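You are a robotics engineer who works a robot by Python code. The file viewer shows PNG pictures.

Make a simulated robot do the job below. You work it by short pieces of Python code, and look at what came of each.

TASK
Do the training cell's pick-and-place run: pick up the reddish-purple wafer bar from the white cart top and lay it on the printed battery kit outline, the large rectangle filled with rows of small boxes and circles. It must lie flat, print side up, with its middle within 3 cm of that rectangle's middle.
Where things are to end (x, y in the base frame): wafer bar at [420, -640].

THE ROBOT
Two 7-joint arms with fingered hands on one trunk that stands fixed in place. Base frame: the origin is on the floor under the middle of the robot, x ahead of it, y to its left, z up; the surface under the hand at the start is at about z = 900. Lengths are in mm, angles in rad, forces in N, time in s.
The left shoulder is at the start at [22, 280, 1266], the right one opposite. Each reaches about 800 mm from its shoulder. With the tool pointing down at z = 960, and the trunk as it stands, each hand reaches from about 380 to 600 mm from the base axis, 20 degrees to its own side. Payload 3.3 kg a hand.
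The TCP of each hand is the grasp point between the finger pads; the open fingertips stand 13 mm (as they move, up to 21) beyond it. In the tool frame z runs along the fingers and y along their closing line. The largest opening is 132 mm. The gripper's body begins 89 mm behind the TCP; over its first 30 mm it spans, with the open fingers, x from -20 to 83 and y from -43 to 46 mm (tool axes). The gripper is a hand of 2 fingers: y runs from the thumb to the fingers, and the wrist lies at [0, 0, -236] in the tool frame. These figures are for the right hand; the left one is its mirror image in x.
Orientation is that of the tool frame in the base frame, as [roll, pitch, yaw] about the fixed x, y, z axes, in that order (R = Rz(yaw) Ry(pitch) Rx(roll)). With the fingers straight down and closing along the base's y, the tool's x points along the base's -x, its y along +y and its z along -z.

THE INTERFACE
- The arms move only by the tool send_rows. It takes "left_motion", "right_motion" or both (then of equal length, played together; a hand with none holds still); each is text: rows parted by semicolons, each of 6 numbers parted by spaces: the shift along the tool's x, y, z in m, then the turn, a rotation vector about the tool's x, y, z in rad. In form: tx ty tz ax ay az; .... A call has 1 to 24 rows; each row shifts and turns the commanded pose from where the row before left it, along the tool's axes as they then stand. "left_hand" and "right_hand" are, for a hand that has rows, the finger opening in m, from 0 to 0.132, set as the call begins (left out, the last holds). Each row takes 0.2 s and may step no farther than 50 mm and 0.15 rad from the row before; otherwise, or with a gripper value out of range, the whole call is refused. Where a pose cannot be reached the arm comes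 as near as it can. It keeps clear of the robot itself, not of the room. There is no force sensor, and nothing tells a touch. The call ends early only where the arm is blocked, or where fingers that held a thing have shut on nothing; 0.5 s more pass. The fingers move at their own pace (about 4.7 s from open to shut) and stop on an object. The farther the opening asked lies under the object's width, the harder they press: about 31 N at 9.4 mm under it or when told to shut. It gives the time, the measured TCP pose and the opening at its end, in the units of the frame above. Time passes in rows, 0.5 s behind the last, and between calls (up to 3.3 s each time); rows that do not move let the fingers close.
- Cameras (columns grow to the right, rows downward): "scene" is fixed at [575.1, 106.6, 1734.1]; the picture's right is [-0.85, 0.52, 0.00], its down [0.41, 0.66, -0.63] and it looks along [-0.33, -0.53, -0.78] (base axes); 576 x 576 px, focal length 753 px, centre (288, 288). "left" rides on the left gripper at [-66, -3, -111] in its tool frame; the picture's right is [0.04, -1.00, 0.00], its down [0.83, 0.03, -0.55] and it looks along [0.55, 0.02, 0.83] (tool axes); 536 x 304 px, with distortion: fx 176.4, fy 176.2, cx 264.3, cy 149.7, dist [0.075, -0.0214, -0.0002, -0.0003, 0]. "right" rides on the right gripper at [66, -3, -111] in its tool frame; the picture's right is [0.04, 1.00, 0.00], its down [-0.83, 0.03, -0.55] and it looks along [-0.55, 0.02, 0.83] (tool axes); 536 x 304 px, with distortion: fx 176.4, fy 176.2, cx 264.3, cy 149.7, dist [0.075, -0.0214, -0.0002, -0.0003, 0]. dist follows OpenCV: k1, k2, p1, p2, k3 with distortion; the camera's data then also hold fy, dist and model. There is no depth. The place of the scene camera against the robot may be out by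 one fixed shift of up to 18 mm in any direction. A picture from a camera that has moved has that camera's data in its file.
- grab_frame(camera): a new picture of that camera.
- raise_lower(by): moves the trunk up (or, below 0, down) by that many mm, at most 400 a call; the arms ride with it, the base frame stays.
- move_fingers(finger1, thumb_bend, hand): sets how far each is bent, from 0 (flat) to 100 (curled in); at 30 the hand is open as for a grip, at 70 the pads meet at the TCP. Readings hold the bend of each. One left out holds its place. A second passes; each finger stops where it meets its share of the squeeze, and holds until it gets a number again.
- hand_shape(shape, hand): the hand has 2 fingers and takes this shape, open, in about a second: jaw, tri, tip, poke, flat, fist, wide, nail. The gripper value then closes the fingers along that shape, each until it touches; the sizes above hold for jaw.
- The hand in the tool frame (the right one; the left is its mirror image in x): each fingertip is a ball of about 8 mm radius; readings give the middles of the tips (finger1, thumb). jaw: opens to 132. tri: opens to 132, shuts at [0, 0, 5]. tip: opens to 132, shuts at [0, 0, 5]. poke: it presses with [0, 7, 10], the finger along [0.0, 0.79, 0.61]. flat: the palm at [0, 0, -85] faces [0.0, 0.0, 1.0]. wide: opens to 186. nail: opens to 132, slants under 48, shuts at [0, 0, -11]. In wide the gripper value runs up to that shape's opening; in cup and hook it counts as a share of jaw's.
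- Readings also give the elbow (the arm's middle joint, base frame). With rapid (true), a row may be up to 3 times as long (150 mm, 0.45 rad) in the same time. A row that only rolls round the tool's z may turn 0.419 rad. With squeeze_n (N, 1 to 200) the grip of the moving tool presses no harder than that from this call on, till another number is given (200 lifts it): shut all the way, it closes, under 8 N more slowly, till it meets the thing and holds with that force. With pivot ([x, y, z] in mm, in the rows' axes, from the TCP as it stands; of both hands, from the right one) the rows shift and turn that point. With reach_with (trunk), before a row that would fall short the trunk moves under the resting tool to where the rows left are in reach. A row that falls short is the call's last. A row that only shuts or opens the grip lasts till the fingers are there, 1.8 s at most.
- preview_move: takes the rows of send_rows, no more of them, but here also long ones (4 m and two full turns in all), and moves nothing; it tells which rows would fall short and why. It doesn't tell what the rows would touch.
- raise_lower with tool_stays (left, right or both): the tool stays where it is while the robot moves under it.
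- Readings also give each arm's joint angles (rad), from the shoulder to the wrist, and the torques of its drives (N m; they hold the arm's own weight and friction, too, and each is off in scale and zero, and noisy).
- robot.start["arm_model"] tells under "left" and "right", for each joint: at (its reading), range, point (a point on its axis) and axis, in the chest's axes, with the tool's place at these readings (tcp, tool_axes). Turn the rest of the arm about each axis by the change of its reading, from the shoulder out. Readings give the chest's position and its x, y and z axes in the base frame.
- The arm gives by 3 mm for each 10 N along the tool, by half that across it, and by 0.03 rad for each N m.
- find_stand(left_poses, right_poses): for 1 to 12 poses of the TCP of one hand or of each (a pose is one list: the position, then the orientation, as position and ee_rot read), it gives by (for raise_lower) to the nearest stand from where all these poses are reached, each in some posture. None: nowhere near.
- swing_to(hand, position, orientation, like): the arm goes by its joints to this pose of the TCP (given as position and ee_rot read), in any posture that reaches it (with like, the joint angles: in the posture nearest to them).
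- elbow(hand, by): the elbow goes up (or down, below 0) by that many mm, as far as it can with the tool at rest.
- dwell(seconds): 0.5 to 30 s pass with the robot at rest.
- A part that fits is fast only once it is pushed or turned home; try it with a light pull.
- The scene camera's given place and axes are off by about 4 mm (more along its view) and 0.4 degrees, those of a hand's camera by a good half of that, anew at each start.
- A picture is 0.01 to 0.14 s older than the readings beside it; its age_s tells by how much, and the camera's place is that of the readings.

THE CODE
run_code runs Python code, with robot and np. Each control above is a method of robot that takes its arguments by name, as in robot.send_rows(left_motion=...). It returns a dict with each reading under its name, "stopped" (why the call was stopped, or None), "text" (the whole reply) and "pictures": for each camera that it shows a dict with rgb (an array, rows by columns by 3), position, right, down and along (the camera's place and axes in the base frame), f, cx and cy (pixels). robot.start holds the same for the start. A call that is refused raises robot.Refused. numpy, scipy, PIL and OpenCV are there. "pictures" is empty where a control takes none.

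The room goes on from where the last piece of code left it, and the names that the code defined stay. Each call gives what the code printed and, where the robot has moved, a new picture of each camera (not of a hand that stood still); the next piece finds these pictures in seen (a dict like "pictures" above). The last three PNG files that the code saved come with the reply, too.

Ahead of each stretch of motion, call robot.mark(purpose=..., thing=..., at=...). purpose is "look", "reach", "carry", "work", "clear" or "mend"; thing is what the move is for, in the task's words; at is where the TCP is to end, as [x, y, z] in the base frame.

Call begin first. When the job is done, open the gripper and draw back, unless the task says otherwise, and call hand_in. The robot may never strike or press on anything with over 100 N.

Request:
begin()

```text
The code runs in /workdir/runs/start0.
time_s: 0.0
left_position: [280.1, -51.8, 1268.0]
left_ee_rot: [3.141, 0.0, -3.141]
left_gripper_width: 131.5
left_shape: jaw
left_bend: [30.0, 30.0]
left_fingertips: [[0.4, 73.4, 5.6], [0.0, -74.4, 4.7]]
left_joint angles: [2.854, -0.34, -2.136, 1.271, -0.494, 1.407, -1.021]
left_joint torques: [7.1, 9.19, -0.56, -4.49, 0.07, 0.03, 0.11]
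left_elbow: [111.4, 160.2, 1517.9]
right_position: [279.6, -389.8, 1121.1]
right_ee_rot: [3.141, 0.001, -3.141]
right_gripper_width: 132.0
right_shape: jaw
right_bend: [30.0, 30.0]
right_fingertips: [[-0.4, 73.5, 5.2], [-0.1, -73.8, 4.8]]
right_joint angles: [-0.195, 2.307, 0.436, 2.232, -1.178, 0.632, 1.035]
right_joint torques: [6.3, 6.17, 3.83, -2.47, -0.01, -0.03, 0.06]
right_elbow: [87.0, -489.2, 1461.4]
trunk travel left (down, up): [-548.0, 213.0]
chest position: [5.4, -1.9, 1265.3]
chest axes: [[0.9999, 0.0002, -0.0132], [-0.0002, 1.0, 0.0022], [0.0132, -0.0022, 0.9999]]
at 0 s; pictures: scene, right, left
```

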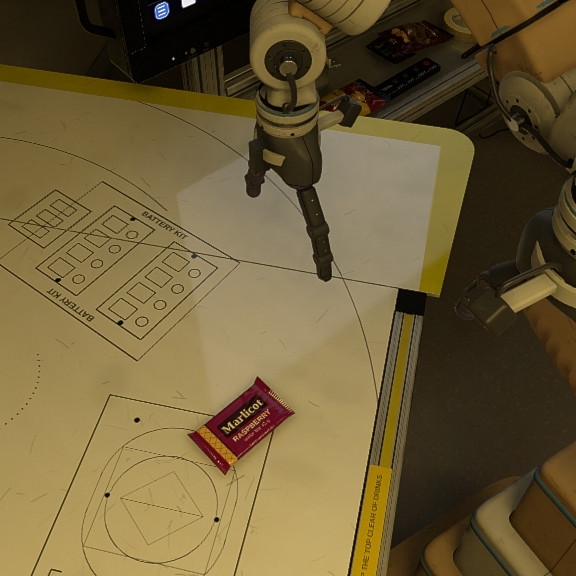

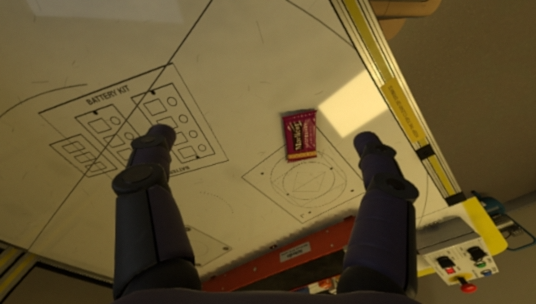

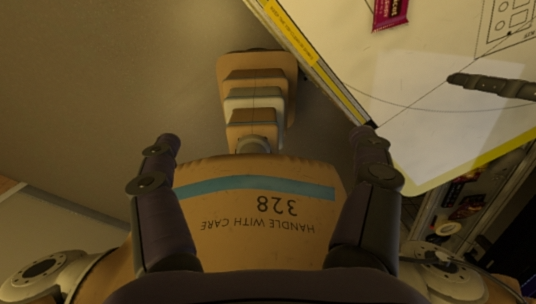

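```python
from PIL import Image
import cv2
S=robot.start
print(S.keys())
for k,p in S['pictures'].items():
    print(k,{a:b for a,b in p.items() if a!='rgb'})
    Image.fromarray(p['rgb']).save(f'start_{k}.bmp')
print(S['arm_model'])
im=Image.fromarray(S['pictures']['scene']['rgb'])
im.crop((170,355,320,495)).resize((1200,1120),Image.BICUBIC).save('a.png')
im.crop((0,160,260,380)).resize((1300,1100),Image.BICUBIC).save('b.png')
Image.fromarray(S['pictures']['right']['rgb']).crop((255,90,345,180)).resize((1080,1080),Image.BICUBIC).save('c.png')
```

```text
dict_keys(['stopped', 'text', 'time_s', 'left_position', 'left_ee_rot', 'left_gripper_width', 'left_shape', 'left_bend', 'left_fingertips', 'left_joint angles', 'left_joint torques', 'left_elbow', 'right_position', 'right_ee_rot', 'right_gripper_width', 'right_shape', 'right_bend', 'right_fingertips', 'right_joint angles', 'right_joint torques', 'right_elbow', 'trunk travel left (down, up)', 'chest position', 'chest axes', 'pictures', 'arm_model'])
scene {'position': array([ 575.1,  106.6, 1734.1]), 'right': array([-0.8532,  0.5216,  0.    ]), 'down': array([ 0.4064,  0.6648, -0.6269]), 'along': array([-0.327 , -0.5348, -0.7791]), 'f': 752.8, 'cx': 288.0, 'cy': 288.0, 'age_s': 0.031}
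right {'position': array([ 213.2, -390.6, 1232.7]), 'right': array([-0.04  ,  0.9992,  0.001 ]), 'down': array([0.832 , 0.0328, 0.5538]), 'along': array([ 0.5534,  0.0229, -0.8326]), 'f': 176.4, 'cx': 264.3, 'cy': 149.7, 'fy': 176.2, 'dist': array([ 0.075 , -0.0214, -0.0002, -0.0003,  0.    ]), 'model': 'radial', 'age_s': 0.042}
left {'position': array([ 345.8,  -56.1, 1377.1]), 'right': array([-3.990e-02, -9.992e-01, -4.000e-04]), 'down': array([-0.8318,  0.0329,  0.5541]), 'along': array([-0.5536,  0.0225, -0.8325]), 'f': 176.4, 'cx': 264.3, 'cy': 149.7, 'fy': 176.2, 'dist': array([ 0.075 , -0.0214, -0.0002, -0.0003,  0.    ]), 'model': 'radial', 'age_s': 0.044}
{'left': {'at': [2.85344, -0.34086, -2.13698, 1.2699, -0.49445, 1.40726, -1.02067], 'range': [[-1.15192, 2.96706], [-0.40143, 2.56563], [-2.56563, 2.56563], [0.03491, 2.51327], [-1.46608, 1.46608], [-2.00713, 2.00713], [-3.00197, 3.00197]], 'point': [[17.1, 217.0, 0.4], [17.1, 283.1, 0.3], [40.3, 254.0, 79.3], [106.8, 163.8, 251.9], [208.2, -8.7, 253.6], [267.9, -45.2, 243.0], [268.7, -45.4, 188.0]], 'axis': [[0.0, -1.0, 0.0022], [-0.9594, 0.0007, 0.2819], [-0.2657, 0.3323, -0.905], [0.8603, 0.5053, -0.067], [-0.1248, 0.0813, -0.9888], [0.5227, 0.8525, 0.0041], [-0.0141, 0.0038, 0.9999]], 'slides': [False, False, False, False, False, False, False], 'tcp': [271.2, -46.1, 6.7], 'tool_axes': [[-0.9999, -0.0001, -0.0141], [-0.0001, 1.0, -0.0038], [0.0141, -0.0038, -0.9999]]}, 'right': {'at': [-0.19583, 2.30663, 0.43563, 2.2321, -1.17775, 0.63146, 1.0355], 'range': [[-1.15192, 2.96706], [-0.40143, 2.56563], [-2.56563, 2.56563], [0.03491, 2.51327], [-1.46608, 1.46608], [-2.00713, 2.00713], [-3.00197, 3.00197]], 'point': [[17.1, -211.3, 1.4], [17.1, -277.4, 1.5], [28.4, -342.0, 59.2], [81.6, -484.8, 197.6], [233.7, -362.1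, 154.9], [270.5, -383.6, 98.4], [271.3, -383.8, 43.5]], 'axis': [[0.0, -1.0, 0.0022], [-0.9813, 0.0005, 0.1923], [0.129, -0.7398, 0.6603], [-0.2849, 0.6102, 0.7393], [0.6852, -0.4097, 0.6022], [0.5101, 0.8601, 0.0048], [0.0152, -0.0035, -0.9999]], 'slides': [False, False, False, False, False, False, False], 'tcp': [274.1, -384.4, -137.9], 'tool_axes': [[-0.9999, 0.0, -0.0152], [0.0, 1.0, -0.0035], [0.0152, -0.0035, -0.9999]]}}
at 0 s; pictures: a.png, b.png, c.png
```

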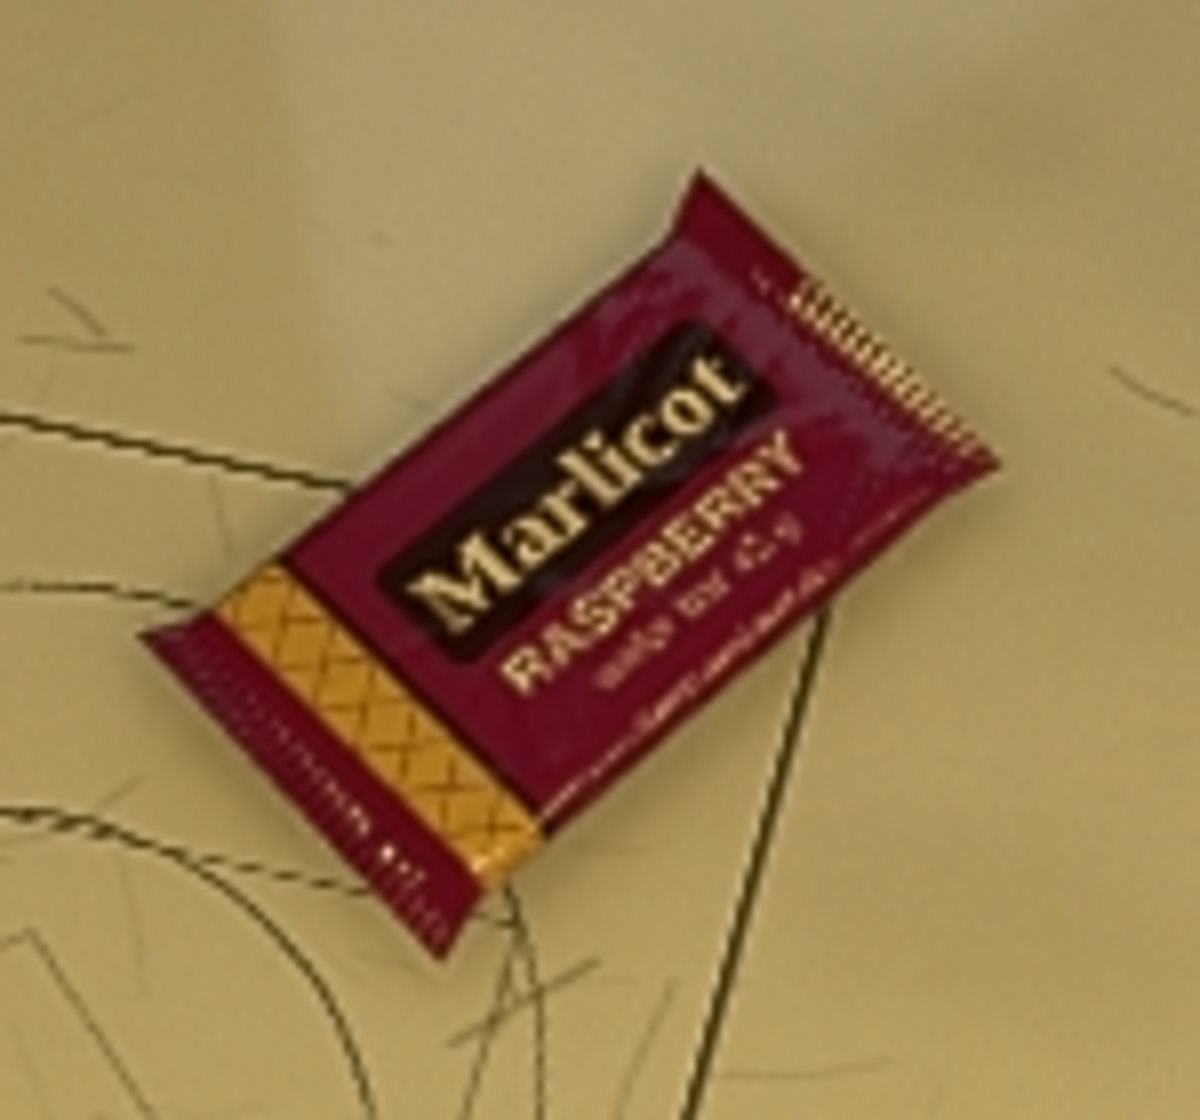

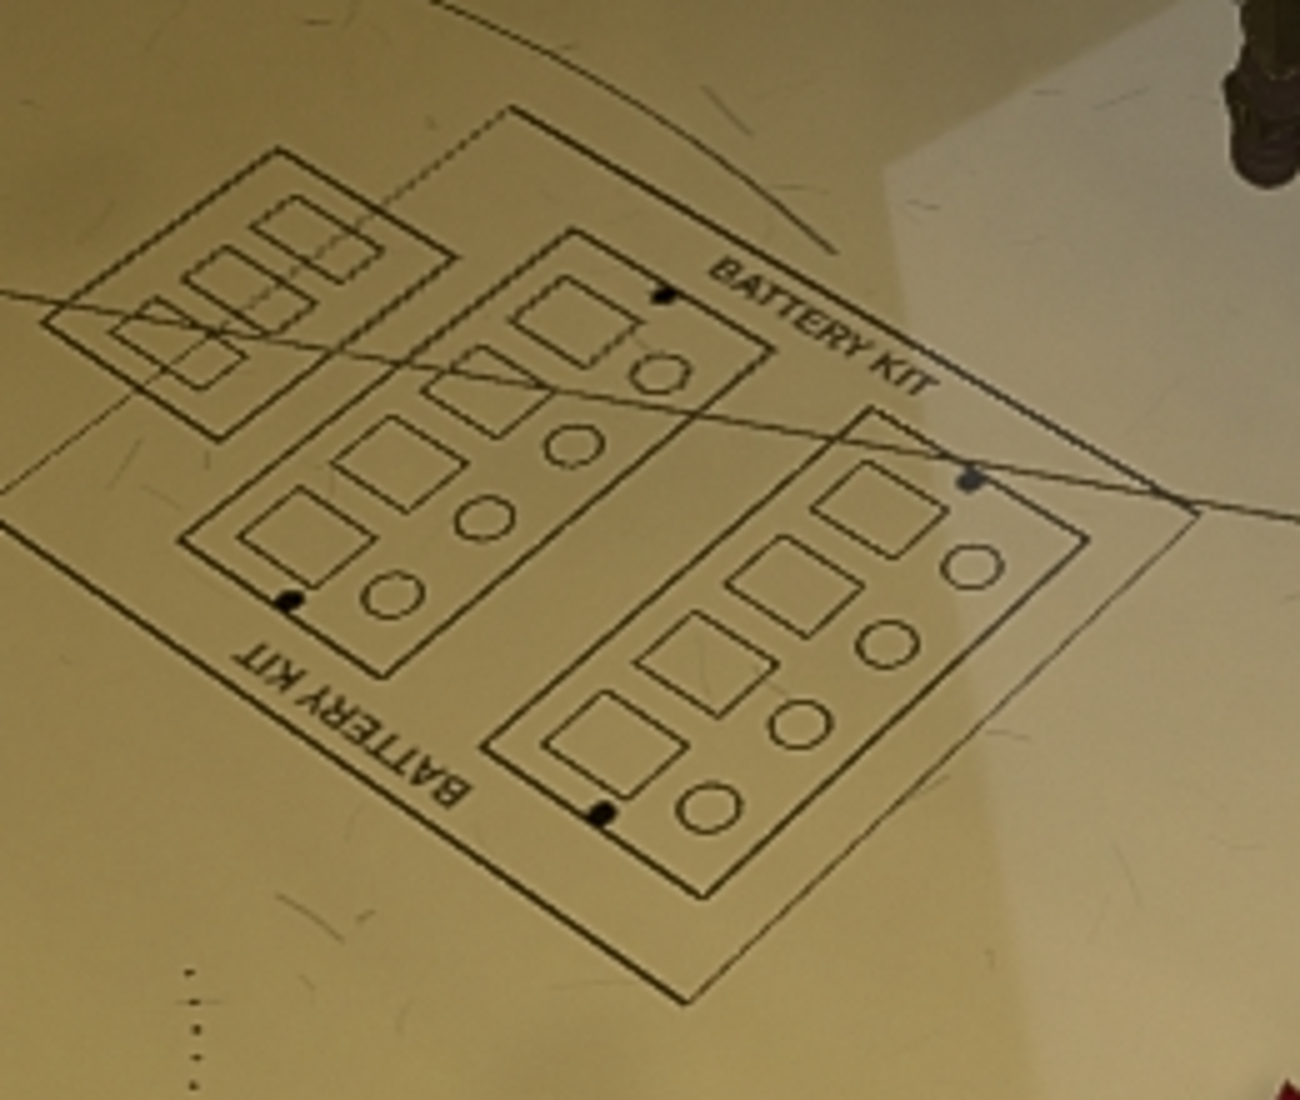

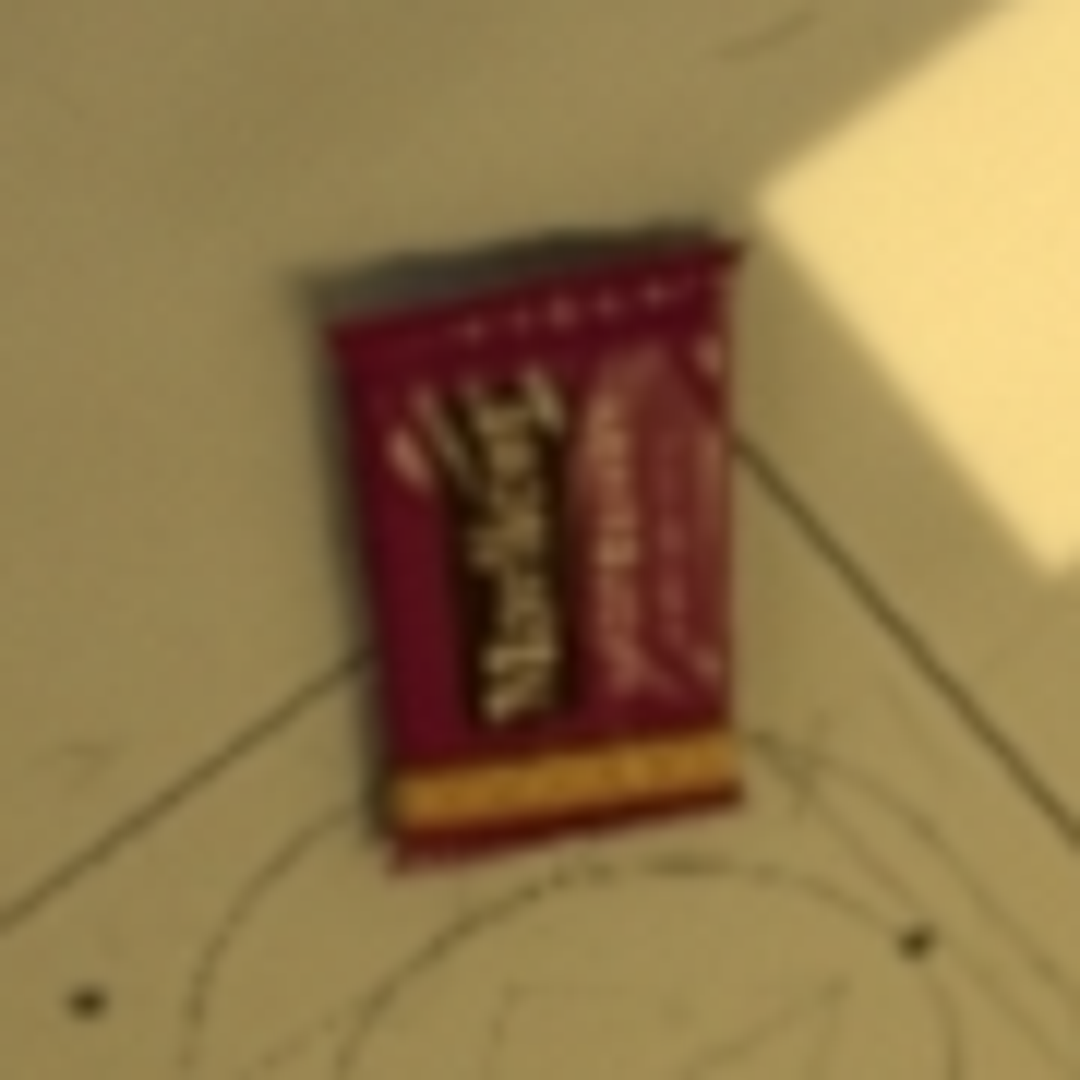

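```python
def ray(p,uv):
    u,v=uv
    if 'dist' in p:
        K=np.array([[p['f'],0,p['cx']],[0,p['fy'],p['cy']],[0,0,1]])
        x,y=cv2.undistortPointsIter(np.array([[[u,v]]],float),K,np.array(p['dist']),None,None,(3,100,1e-9))[0,0]
    else:
        x=(u-p['cx'])/p['f'];y=(v-p['cy'])/p['f']
    d=p['along']+x*p['right']+y*p['down']
    return np.array(p['position']),d/np.linalg.norm(d)
def onz(p,uv,z):
    o,d=ray(p,uv);return o+d*(z-o[2])/d[2]
def tri(obs):
    A=np.zeros((3,3));b=np.zeros(3)
    rs=[ray(p,uv) for p,uv in obs]
    for o,d in rs:
        M=np.eye(3)-np.outer(d,d);A+=M;b+=M@o
    X=np.linalg.solve(A,b)
    return X,[round(float(np.linalg.norm(np.cross(X-o,d))),1) for o,d in rs]
def proj(p,X):
    X=np.atleast_2d(X)-p['position']
    c=np.stack([X@p['right'],X@p['down'],X@p['along']],1)
    K=np.array([[p['f'],0,p['cx']],[0,p.get('fy',p['f']),p['cy']],[0,0,1]])
    return cv2.projectPoints(c,np.zeros(3),np.zeros(3),K,np.array(p.get('dist',np.zeros(5))))[0][:,0]
np.set_printoptions(precision=3,suppress=True)
sc=S['pictures']['scene'];rc=S['pictures']['right'];lc=S['pictures']['left']
cs=[(700,168),(1002,464),(442,963),(137,636)]
cr=[(325,328),(745,243),(745,800),(388,876)]
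cs=[(170+a/8-.5,355+b/8-.5) for a,b in cs]
cr=[(255+a/12-.5,90+b/12-.5) for a,b in cr]
for a,b in zip(cs,cr):
    print(tri([(sc,a),(rc,b)]),onz(sc,a,908),onz(rc,b,908))
print('dots')
for a,b in [((136.5,420),(255+87/12-.5,90+1001/12-.5)),((216.3,519.5),(255+914/12-.5,90+942/12-.5))]:
    print(tri([(sc,a),(rc,b)]),onz(sc,a,900),onz(rc,b,900))
ks=[(512,106),(1200,513),(686,1004),(-20,508)]
ks=[(a/5-.5,160+b/5-.5) for a,b in ks]
K=np.array([onz(sc,a,900) for a in ks]);print(K,K.mean(0))
Image.fromarray(rc['rgb']).crop((30,50,250,200)).resize((1320,900),Image.BICUBIC).save('a.png')
Image.fromarray(lc['rgb']).crop((350,0,536,130)).resize((1302,910),Image.BICUBIC).save('b.png')
Image.fromarray(rc['rgb']).crop((230,130,380,240)).resize((1200,880),Image.BICUBIC).save('c.png')
```

```text
(array([ 343.002, -351.42 ,  921.996]), [1.7, 1.7]) [ 337.899 -357.865  908.   ] [ 350.241 -350.893  908.   ]
(array([ 328.955, -285.811,  914.065]), [3.1, 3.1]) [ 324.832 -286.599  908.   ] [ 333.646 -285.765  908.   ]
(array([ 440.21 , -261.345,  907.308]), [2.6, 2.6]) [ 438.616 -258.932  908.   ] [ 441.893 -263.28   908.   ]
(array([ 455.109, -328.013,  915.54 ]), [2.1, 2.1]) [ 452.851 -330.083  908.   ] [ 462.637 -328.007  908.   ]
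dots
(array([ 497.656, -383.479,  904.959]), [2.1, 2.1]) [ 496.257 -384.278  900.   ] [ 503.744 -384.997  900.   ]
(array([ 474.254, -220.195,  904.943]), [3.3, 3.3]) [ 471.458 -219.563  900.   ] [ 480.997 -219.654  900.   ]
[[ 364.677 -810.647  900.   ]
 [ 260.177 -544.441  900.   ]
 [ 459.333 -465.611  900.   ]
 [ 564.064 -732.487  900.   ]] [ 412.063 -638.296  900.   ]
at 0 s; pictures: a.png, b.png, c.png
```

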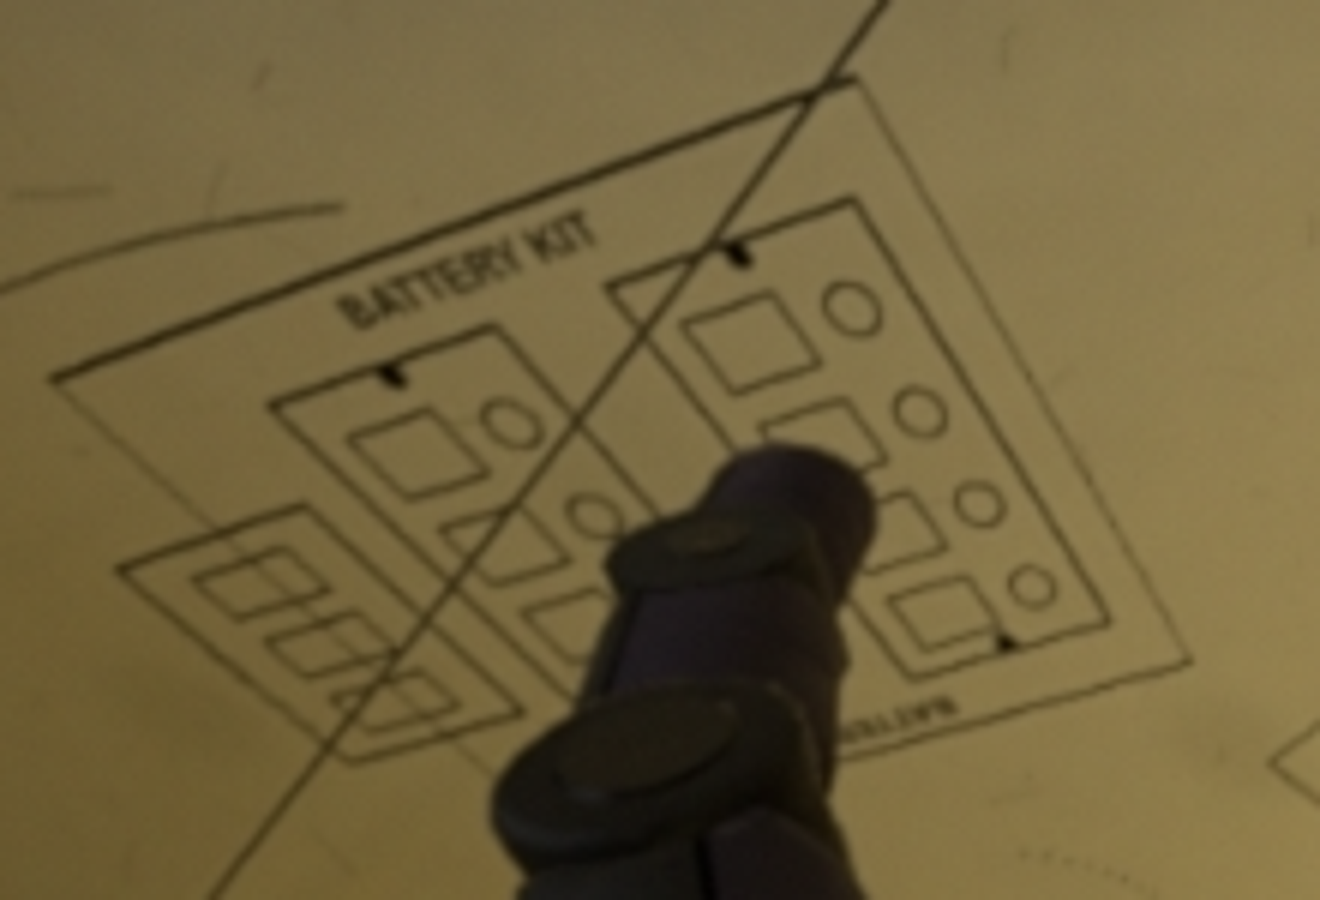

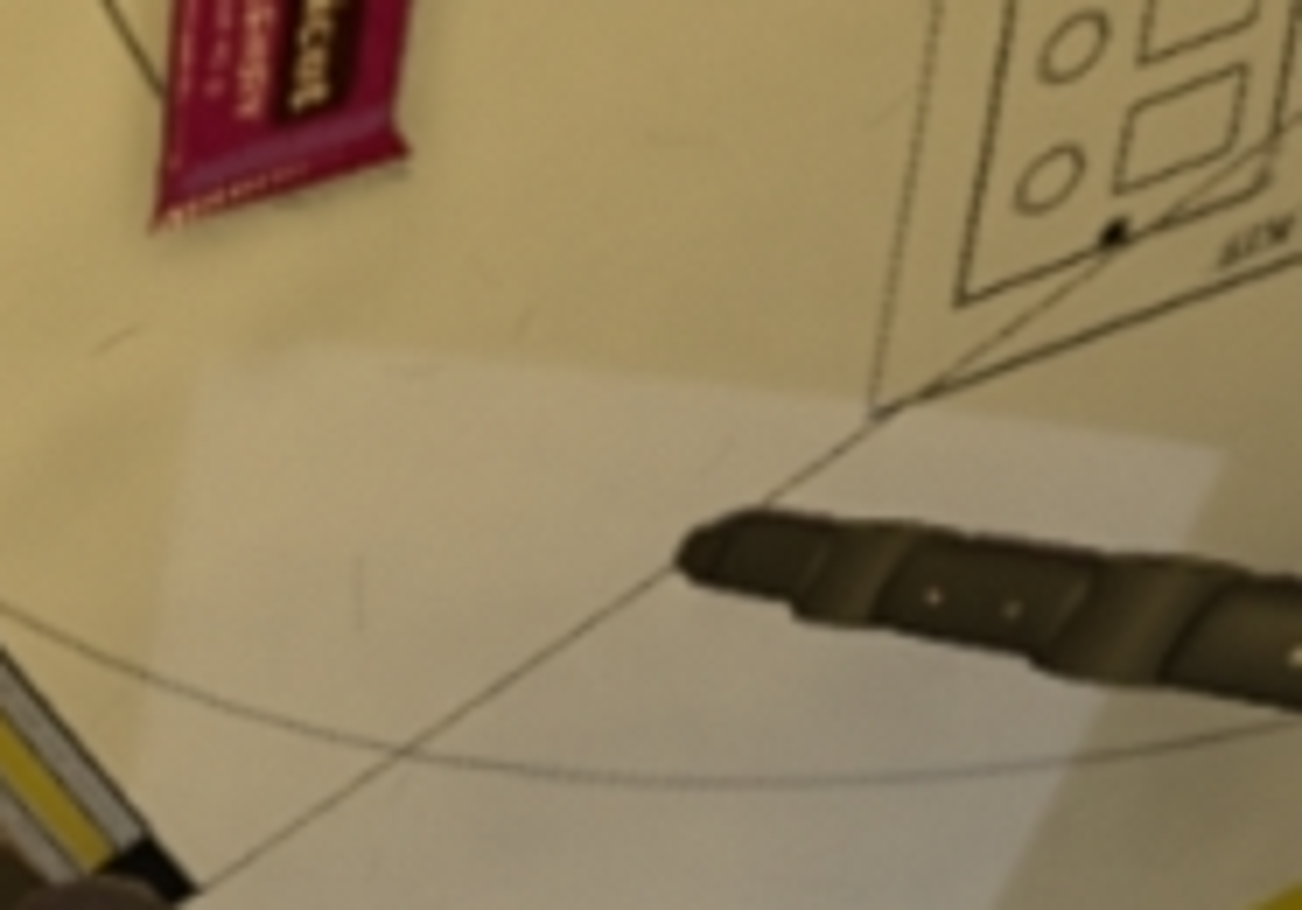

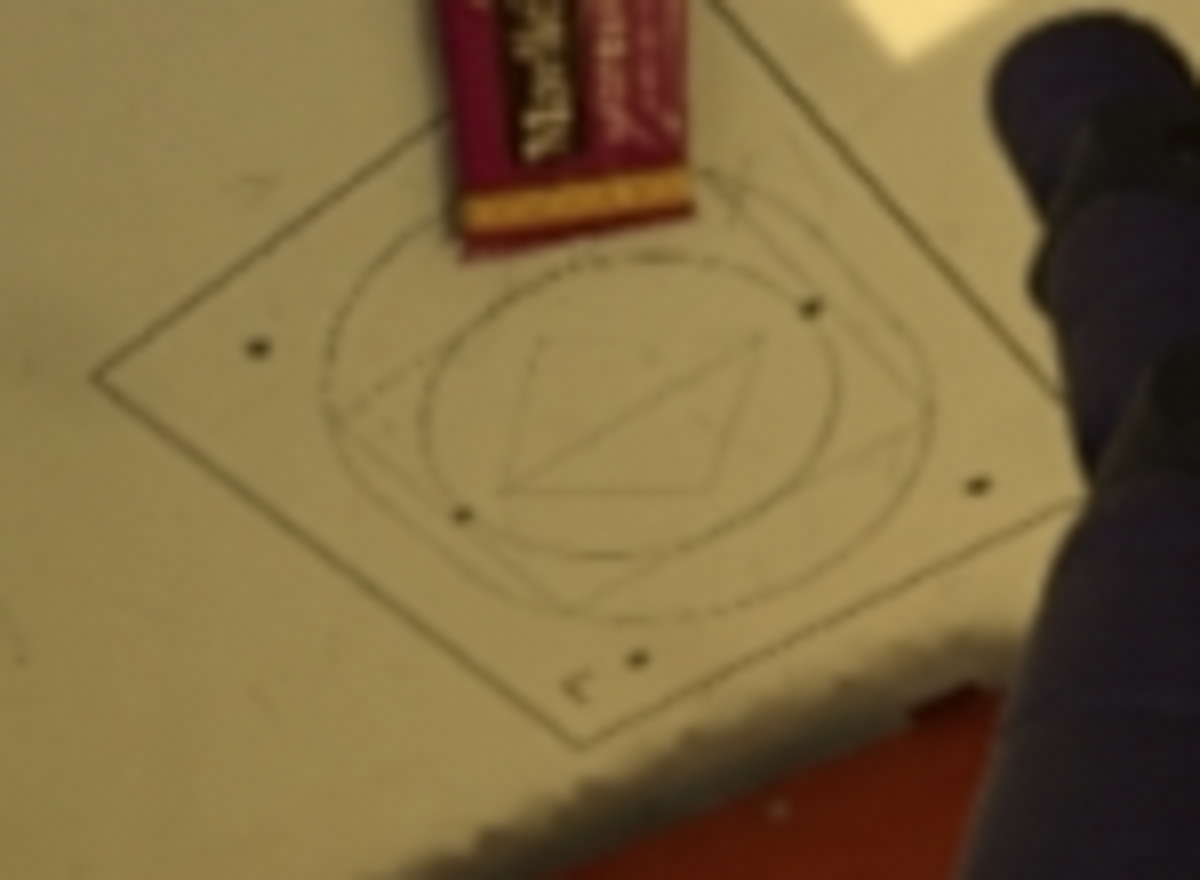

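```python
fa=lambda a,b:(30+a/6-.5,50+b/6-.5)
fl=lambda a,b:(350+a/7-.5,b/7-.5)
fs=lambda a,b:(a/5-.5,160+b/5-.5)
pts={'k1':[(rc,fa(857,76)),(lc,fl(873,416)),(sc,fs(1200,513))],
'in1':[(rc,fa(853,198)),(lc,fl(959,304)),(sc,fs(1088,539))],
'dot':[(rc,fa(738,256)),(lc,fl(1115,233)),(sc,fs(970,480))],
'in2':[(rc,fa(607,288)),(lc,fl(1267,185)),(sc,fs(872,406))],
'b0':[(rc,cr[0]),(lc,fl(411,153)),(sc,cs[0])],
'b1':[(rc,cr[1]),(lc,fl(150,236)),(sc,cs[1])]}
for k,o in pts.items():
    print(k,tri(o[:2]),tri([o[0],o[2]]),[onz(p,uv,900) for p,uv in o])
for a,b in [((50,380),(512,106)),((1192,660),(686,1004)),((1110,621),(703,898)),((118,570),(279,148))]:
    print(tri([(rc,fa(*a)),(sc,fs(*b))]),onz(rc,fa(*a),900),onz(sc,fs(*b),900))
from scipy.spatial.transform import Rotation as Rot
Rd=np.diag([-1.,1,-1])
def Ryaw(deg): return Rot.from_euler('z',deg,degrees=True).as_matrix()@Rd
def eul(R): return list(Rot.from_matrix(R).as_euler('xyz'))
for y in [12,0,-20]:
    print(y,robot.find_stand(right_poses=[[397,-306,915]+eul(Ryaw(12)),[420,-640,915]+eul(Ryaw(y)),[420,-640,1020]+eul(Ryaw(y))]))
```

```text
k1 (array([ 263.164, -539.02 ,  900.929]), [2.6, 2.6]) (array([ 263.992, -536.561,  910.102]), [0.0, 0.0]) [array([ 265.586, -541.137,  900.   ]), array([ 261.031, -537.752,  900.   ]), array([ 260.177, -544.441,  900.   ])]
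in1 (array([ 295.037, -548.053,  900.809]), [3.3, 3.3]) (array([ 295.753, -546.42 ,  908.402]), [0.3, 0.3]) [array([ 298.059, -550.775,  900.   ]), array([ 292.652, -545.777,  900.   ]), array([ 292.835, -552.705,  900.   ])]
dot (array([ 313.254, -584.691,  902.087]), [3.7, 3.7]) (array([ 314.395, -583.987,  908.388]), [0.0, 0.0]) [array([ 317.008, -588.978,  900.   ]), array([ 310.736, -582.979,  900.   ]), array([ 311.748, -591.014,  900.   ])]
in2 (array([ 325.536, -625.839,  902.178]), [3.4, 3.4]) (array([ 326.09 , -624.48 ,  908.921]), [0.2, 0.2]) [array([ 329.103, -630.638,  900.   ]), array([ 323.421, -624.258,  900.   ]), array([ 323.399, -632.689,  900.   ])]
b0 (array([ 344.008, -350.755,  916.6  ]), [2.7, 2.7]) (array([ 343.002, -351.42 ,  921.996]), [1.7, 1.7]) [array([ 353.617, -349.915,  900.   ]), array([ 341.604, -359.517,  900.   ]), array([ 335.601, -362.363,  900.   ])]
b1 (array([ 329.221, -285.348,  910.951]), [3.5, 3.5]) (array([ 328.955, -285.811,  914.065]), [3.1, 3.1]) [array([ 336.614, -283.182,  900.   ]), array([ 325.693, -288.801,  900.   ]), array([ 322.408, -290.407,  900.   ])]
(array([ 365.974, -804.982,  904.482]), [0.5, 0.5]) [ 367.957 -809.832  900.   ] [ 364.677 -810.647  900.   ]
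(array([ 460.405, -462.898,  905.465]), [0.9, 0.9]) [ 465.261 -464.948  900.   ] [ 459.333 -465.611  900.   ]
(array([ 442.645, -491.46 ,  906.144]), [1.2, 1.2]) [ 447.843 -494.5    900.   ] [ 441.315 -494.52   900.   ]
(array([ 436.233, -826.012,  904.312]), [0.2, 0.2]) [ 439.076 -831.338  900.   ] [ 435.445 -831.211  900.   ]
12 {'stopped': None, 'text': 'by: None', 'by': None, 'pictures': {}}
0 {'stopped': None, 'text': 'by: None', 'by': None, 'pictures': {}}
-20 {'stopped': None, 'text': 'by: None', 'by': None, 'pictures': {}}
at 0 s; pictures: scene
```

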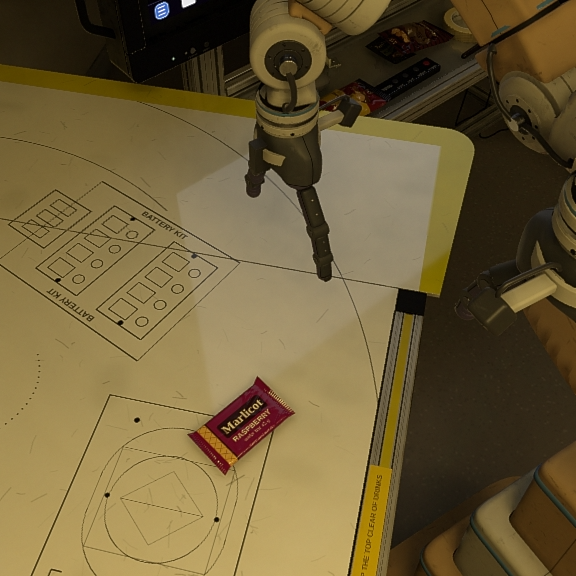

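```python
from scipy.optimize import least_squares
AM=S['arm_model']['right']
q0=np.array(AM['at']);rng=np.array(AM['range']);PT=np.array(AM['point']);AX=np.array(AM['axis'])
CP=np.array(S['chest position']);CA=np.array(S['chest axes']).T
def fk(q,cp=CP,ca=CA,full=False):
    R=np.eye(3);t=np.zeros(3);js=[]
    for i in range(7):
        js.append(cp+ca@(R@PT[i]+t))
        Ri=Rot.from_rotvec(AX[i]/np.linalg.norm(AX[i])*(q[i]-q0[i])).as_matrix()
        t=t+R@(PT[i]-Ri@PT[i]);R=R@Ri
    p=cp+ca@(R@np.array(AM['tcp'])+t);Rt=ca@R@np.array(AM['tool_axes']).T
    return (p,Rt,np.array(js)) if full else (p,Rt)
print(fk(q0,full=True))
def ik(p,R,qi,cp=CP,ca=CA,m=0.03):
    def f(q):
        a,b=fk(q,cp,ca)
        return np.r_[a-p,300*Rot.from_matrix(b@R.T).as_rotvec(),0.3*(q-qi)]
    r=least_squares(f,np.clip(qi,rng[:,0]+m+1e-3,rng[:,1]-m-1e-3),bounds=(rng[:,0]+m,rng[:,1]-m))
    return r.x,np.linalg.norm(r.fun[:6])
for p in [[397,-306,915],[420,-640,915],[410,-630,915]]:
    for y in [12,-20,-45]:
        print(p,y,robot.find_stand(right_poses=[p+eul(Ryaw(y))])['by'],[ (dz,round(ik(np.array(p),Ryaw(y),q0,CP+[0,0,dz])[1],1)) for dz in (0,-60,-120,-200)])
print(ik(np.array([397,-306,915]),Ryaw(12),q0))
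```

```text
(array([ 277.729, -385.942, 1122.95 ]), array([[-1.   , -0.   ,  0.002],
       [-0.   ,  1.   , -0.001],
       [-0.002, -0.001, -1.   ]]), array([[  22.559, -213.2  , 1266.009],
       [  22.574, -279.3  , 1265.964],
       [  34.647, -344.025, 1323.367],
       [  89.697, -487.118, 1460.737],
       [ 241.194, -364.294, 1416.303],
       [ 277.249, -385.662, 1359.276],
       [ 277.324, -385.741, 1304.37 ]]))
[397, -306, 915] 12 0.0 [(0, np.float64(18.9)), (-60, np.float64(0.0)), (-120, np.float64(0.0)), (-200, np.float64(0.0))]
[397, -306, 915] -20 0.0 [(0, np.float64(18.9)), (-60, np.float64(0.0)), (-120, np.float64(0.0)), (-200, np.float64(0.0))]
[397, -306, 915] -45 0.0 [(0, np.float64(18.9)), (-60, np.float64(0.0)), (-120, np.float64(0.0)), (-200, np.float64(0.0))]
[420, -640, 915] 12 -100.0 [(0, np.float64(33.4)), (-60, np.float64(8.3)), (-120, np.float64(0.0)), (-200, np.float64(0.0))]
[420, -640, 915] -20 -100.0 [(0, np.float64(33.4)), (-60, np.float64(8.3)), (-120, np.float64(0.0)), (-200, np.float64(0.0))]
[420, -640, 915] -45 -100.0 [(0, np.float64(33.4)), (-60, np.float64(8.3)), (-120, np.float64(0.0)), (-200, np.float64(0.0))]
[410, -630, 915] 12 -100.0 [(0, np.float64(24.0)), (-60, np.float64(0.0)), (-120, np.float64(0.0)), (-200, np.float64(0.0))]
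[410, -630, 915] -20 -100.0 [(0, np.float64(24.0)), (-60, np.float64(0.0)), (-120, np.float64(0.0)), (-200, np.float64(0.0))]
[410, -630, 915] -45 -100.0 [(0, np.float64(24.0)), (-60, np.float64(0.0)), (-120, np.float64(0.0)), (-200, np.float64(0.0))]
(array([-1.122,  2.536,  0.656,  1.831, -0.822,  0.181,  0.925]), np.float64(18.88303691594749))
at 0 s; pictures: scene
```

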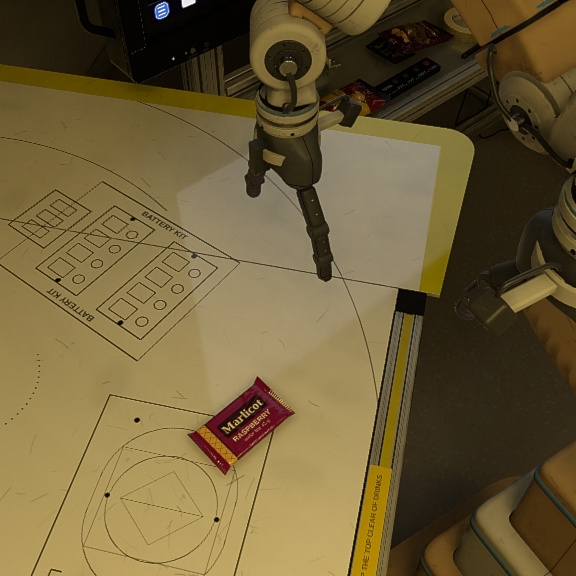

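```python
def gam(a,g=0.55): return (255*(a/255.)**g).astype(np.uint8)
Image.fromarray(gam(sc['rgb'])).crop((0,0,500,200)).resize((1500,600),Image.BICUBIC).save('a.png')
Image.fromarray(gam(lc['rgb'])).resize((1608,912),Image.BICUBIC).save('b.png')
Image.fromarray(gam(rc['rgb'])).resize((1608,912),Image.BICUBIC).save('c.png')
for z in [900,950,1000,1050,1100,1150,1200,1300]:
    X=onz(sc,(135,80),z);print(X,onz(sc,(250,35),z),proj(rc,X),proj(lc,X))
for uv in [(425,310),(385,575),(440,295),(475,140),(0,65)]: print(uv,onz(sc,uv,900))
for zt in [950,970,990]:
    print(zt,robot.find_stand(right_poses=[[397,-306,915]+eul(Ryaw(12)),[420,-640,915]+eul(Ryaw(15)),[420,-640,zt]+eul(Ryaw(15))])['by'])
for dz in (-100,-130,-160,-200):
    for p in [[397,-306,915],[397,-306,980],[417,-638,915],[417,-638,960],[400,-610,1000]]:
        print(dz,p,*ik(np.array(p),Ryaw(15),q0,CP+[0,0,dz]))
```

```text
[  209.068 -1028.451   900.   ] [  -41.971 -1044.672   900.   ] [[24.361 71.156]] [[592.007  88.31 ]]
[ 231.01  -960.411  950.   ] [  -4.981 -975.659  950.   ] [[11.446 78.524]] [[579.063  90.294]]
[ 252.952 -892.37  1000.   ] [  32.009 -906.646 1000.   ] [[-1.506 90.321]] [[547.593  95.749]]
[ 274.894 -824.33  1050.   ] [  68.999 -837.633 1050.   ] [[-13.014 108.822]] [[472.024 109.65 ]]
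[ 296.835 -756.289 1100.   ] [ 105.99 -768.62 1100.  ] [[-19.173 137.291]] [[276.787 146.889]]
[ 318.777 -688.249 1150.   ] [ 142.98  -699.608 1150.   ] [[ -8.095 178.549]] [[-317.383  263.169]]
[ 340.719 -620.208 1200.   ] [ 179.97  -630.595 1200.   ] [[ 68.863 216.277]] [[-2793.379   757.996]]
[ 384.602 -484.127 1300.   ] [ 253.951 -492.569 1300.   ] [[  8398.596 -14185.552]] [[-1428462.32    298439.653]]
(425, 310) [  83.068 -333.187  900.   ]
(385, 575) [344.066 -68.839 900.   ]
(440, 295) [  48.568 -343.218  900.   ]
(475, 140) [-211.926 -574.987  900.   ]
(0, 65) [  405.05  -1202.447   900.   ]
950 -100.0
970 -100.0
990 None
-100 [397, -306, 915] [-0.976  2.536  0.846  1.805 -1.109  0.376  0.851] 0.0014410111837825524
-100 [397, -306, 980] [-0.861  2.536  0.934  1.761 -1.27   0.511  0.788] 0.0020960875328877387
-100 [417, -638, 915] [-1.085  2.442 -0.136  0.805 -0.386  1.098  0.27 ] 0.0031766871405934176
-100 [417, -638, 960] [-0.991  2.48  -0.222  0.799 -0.38   1.191  0.273] 0.003202305585630255
-100 [400, -610, 1000] [-0.764  2.533 -0.236  1.036 -0.565  1.12   0.183] 0.002170325620743556
-130 [397, -306, 915] [-0.913  2.536  0.873  1.796 -1.169  0.442  0.833] 0.001611199294211764
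-130 [397, -306, 980] [-0.846  2.536  1.024  1.705 -1.399  0.551  0.724] 0.003093554347577712
-130 [417, -638, 915] [-1.019  2.467 -0.193  0.805 -0.386  1.157  0.269] 0.0031688978699012955
-130 [417, -638, 960] [-0.944  2.506 -0.279  0.773 -0.356  1.266  0.289] 0.0033513865918810806
-130 [400, -610, 1000] [-0.848  2.536 -0.067  0.79  -1.053  1.196 -0.237] 1.9834186475608964
-160 [397, -306, 915] [-0.867  2.536  0.923  1.768 -1.253  0.502  0.796] 0.0019976063431650782
-160 [397, -306, 980] [-0.774  2.536  1.021  1.689 -1.436  0.608  0.689] 6.5264070294434795
-160 [417, -638, 915] [-0.966  2.493 -0.251  0.788 -0.37   1.227  0.28 ] 0.003262036324170064
-160 [417, -638, 960] [-0.911  2.528 -0.335  0.728 -0.314  1.351  0.317] 0.003653056767823011
-160 [400, -610, 1000] [-0.778  2.536 -0.053  0.799 -1.161  1.177 -0.328] 14.692466907249257
-200 [397, -306, 915] [-0.847  2.536  1.045  1.692 -1.426  0.555  0.711] 0.0033752372186605577
-200 [397, -306, 980] [-0.654  2.536  0.971  1.687 -1.436  0.691  0.659] 19.891314467202488
-200 [417, -638, 915] [-0.915  2.525 -0.326  0.737 -0.322  1.336  0.311] 0.003588152937348996
-200 [417, -638, 960] [-0.87   2.536 -0.432  0.647 -0.067  1.474  0.515] 0.002742159438508623
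-200 [400, -610, 1000] [-0.693  2.536  0.002  0.797 -1.335  1.117 -0.457] 32.79148831932831
at 0 s; pictures: scene, a.png, b.png, c.png
```

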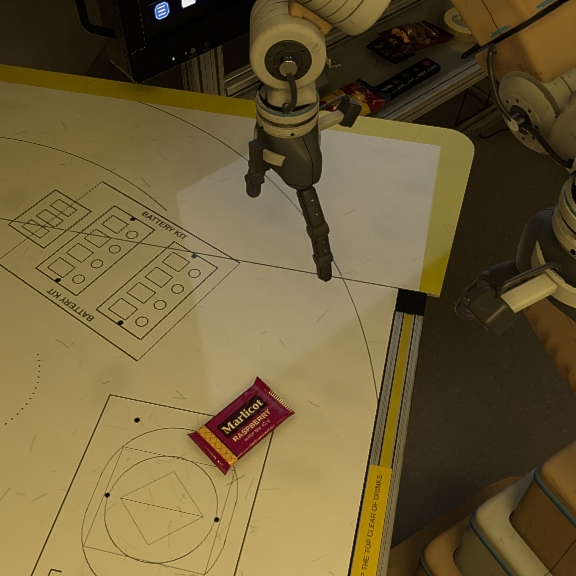

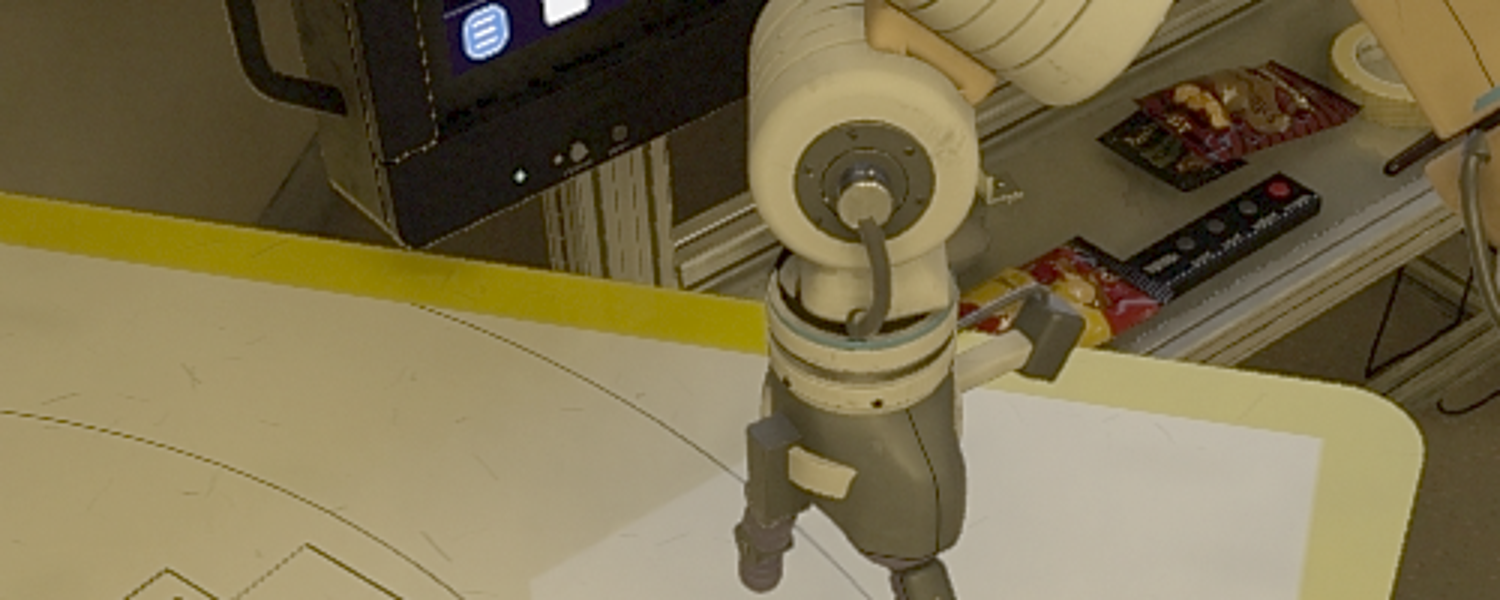

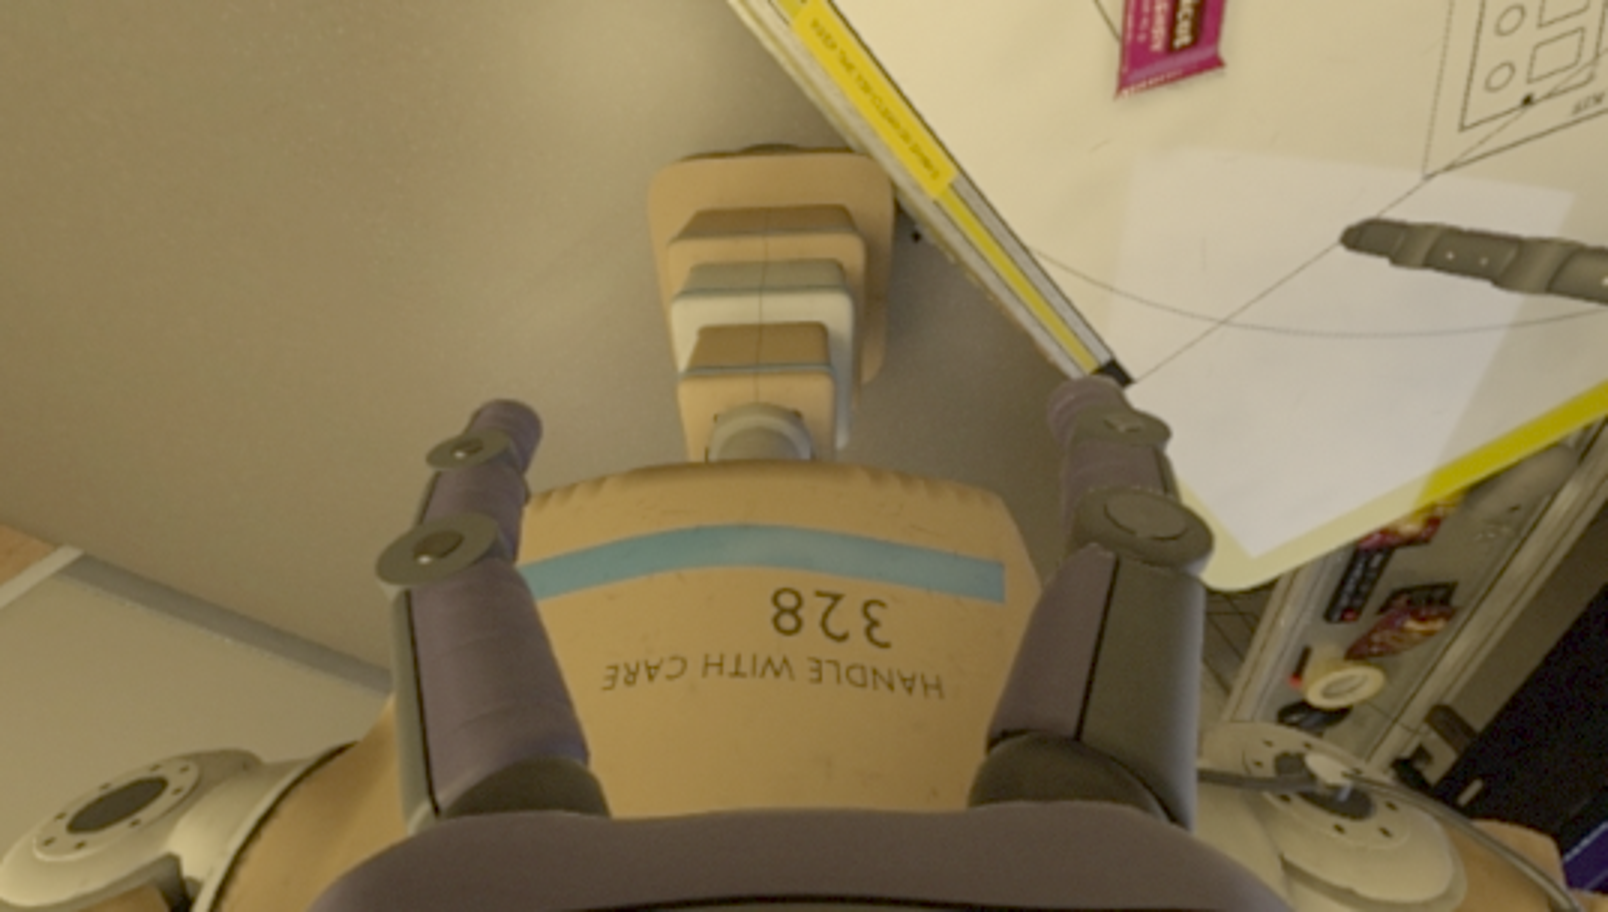

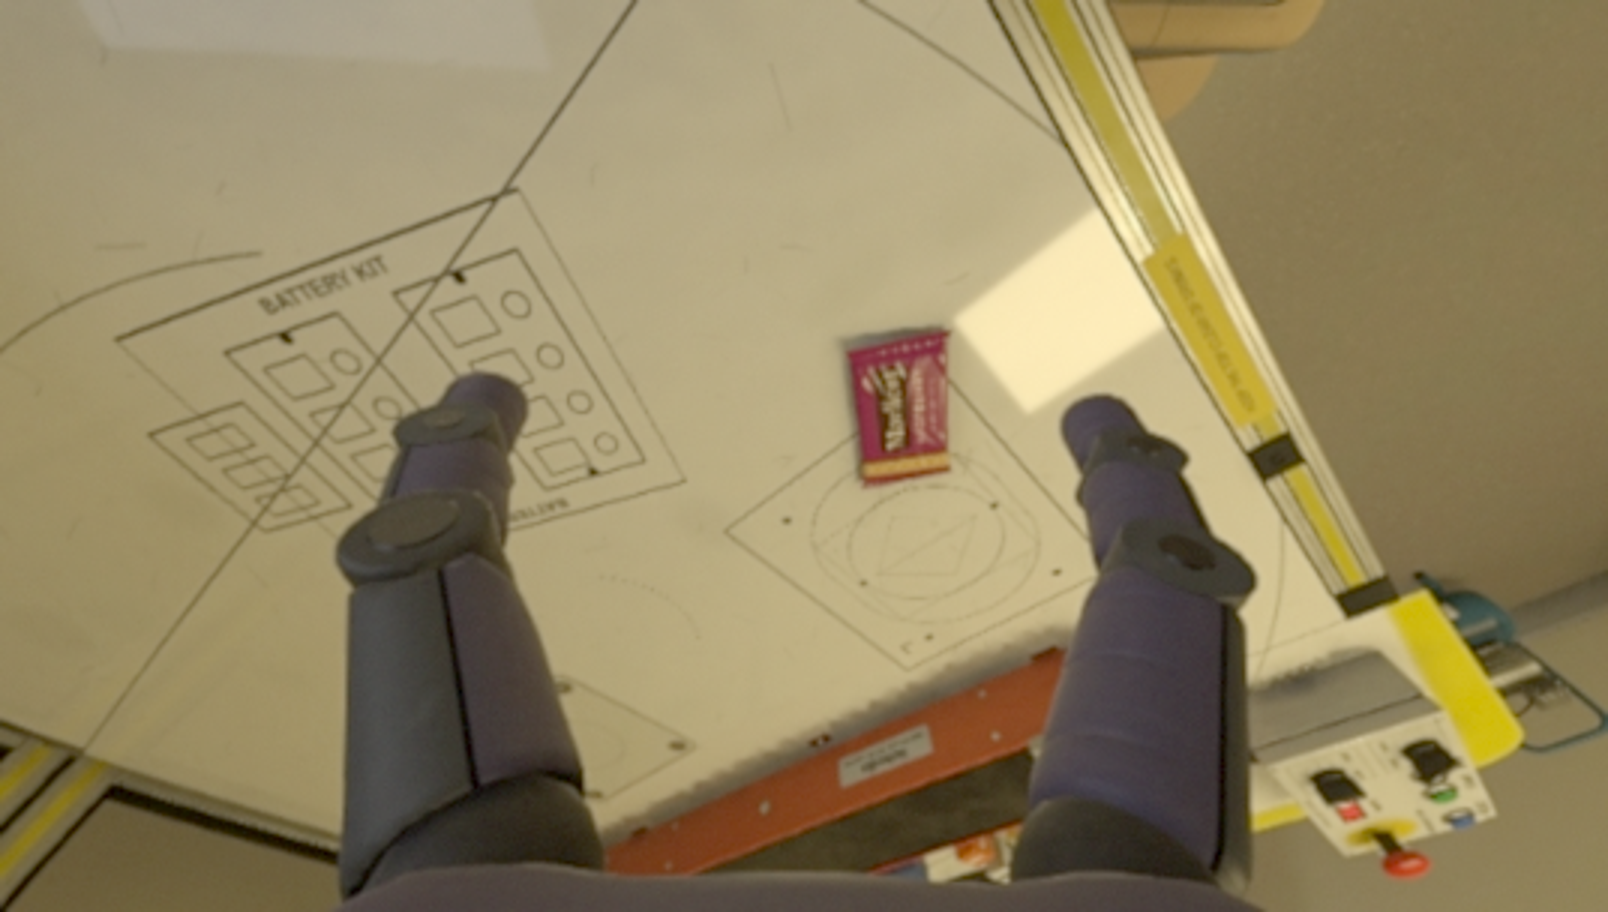

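```python
print('shelf',tri([(sc,(426,62.5)),(lc,(450,205.5))]))
def pose(r): return np.array(r['right_position'],float),Rot.from_euler('xyz',r['right_ee_rot']).as_matrix()
def rows(p,R,wps):
    out=[]
    for p2,R2 in wps:
        p2=np.array(p2,float)
        out.append(' '.join(f'{v:.5f}' for v in np.r_[R.T@(p2-p)/1000,Rot.from_matrix(R.T@R2).as_rotvec()]));p,R=p2,R2
    return '; '.join(out)
def line(p,R,p2,R2,n,ease=True):
    rv=Rot.from_matrix(R.T@R2).as_rotvec();w=[]
    for i in range(1,n+1):
        s=i/n
        if ease: s=.5*s+.5*(.5-.5*np.cos(np.pi*s))
        w.append((p+(np.array(p2)-p)*s,R@Rot.from_rotvec(rv*s).as_matrix()))
    return w
robot.mark(purpose='reach',thing='wafer bar',at=[395,-306,925])
r=robot.raise_lower(by=-100);print(r['text'])
p,R=pose(r)
m=rows(p,R,line(p,R,[395,-306,968],Ryaw(12),6))
pv=robot.preview_move(right_motion=m);print(pv['text'])
```

```text
shelf (array([-409.797, -926.531,  776.06 ]), [4.2, 4.2])
time_s: 1.8
left_position: [278.5, -53.4, 1167.9]
left_ee_rot: [3.139, 0.0, -3.141]
left_gripper_width: 131.5
left_shape: jaw
left_bend: [30.0, 30.0]
left_fingertips: [[0.4, 73.4, 5.6], [0.0, -74.4, 4.7]]
left_joint angles: [2.899, -0.326, -2.168, 1.304, -0.323, 1.407, -0.881]
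left_joint torques: [6.49, 8.57, -0.58, -4.33, 0.03, -0.06, 0.1]
left_elbow: [114.2, 165.2, 1421.0]
right_position: [278.8, -388.6, 1021.5]
right_ee_rot: [3.141, 0.001, -3.141]
right_gripper_width: 132.0
right_shape: jaw
right_bend: [30.0, 30.0]
right_fingertips: [[-0.4, 73.5, 5.2], [-0.1, -73.8, 4.8]]
right_joint angles: [-0.106, 2.37, 0.321, 2.257, -1.07, 0.646, 1.051]
right_joint torques: [5.69, 5.52, 3.47, -2.82, 0.07, -0.12, 0.05]
right_elbow: [83.8, -476.5, 1377.5]
trunk travel left (down, up): [-448.0, 313.0]
chest position: [10.7, -3.0, 1165.6]
chest axes: [[0.9993, 0.0001, -0.0361], [0.0, 1.0, 0.0021], [0.0361, -0.0021, 0.9993]]
every row is in reach
right fingertips at the last pose, as now bent (base frame): [[380.0, -233.0, 964.0], [410.0, -378.0, 964.0]]
at 2 s; pictures: scene, right, left
```

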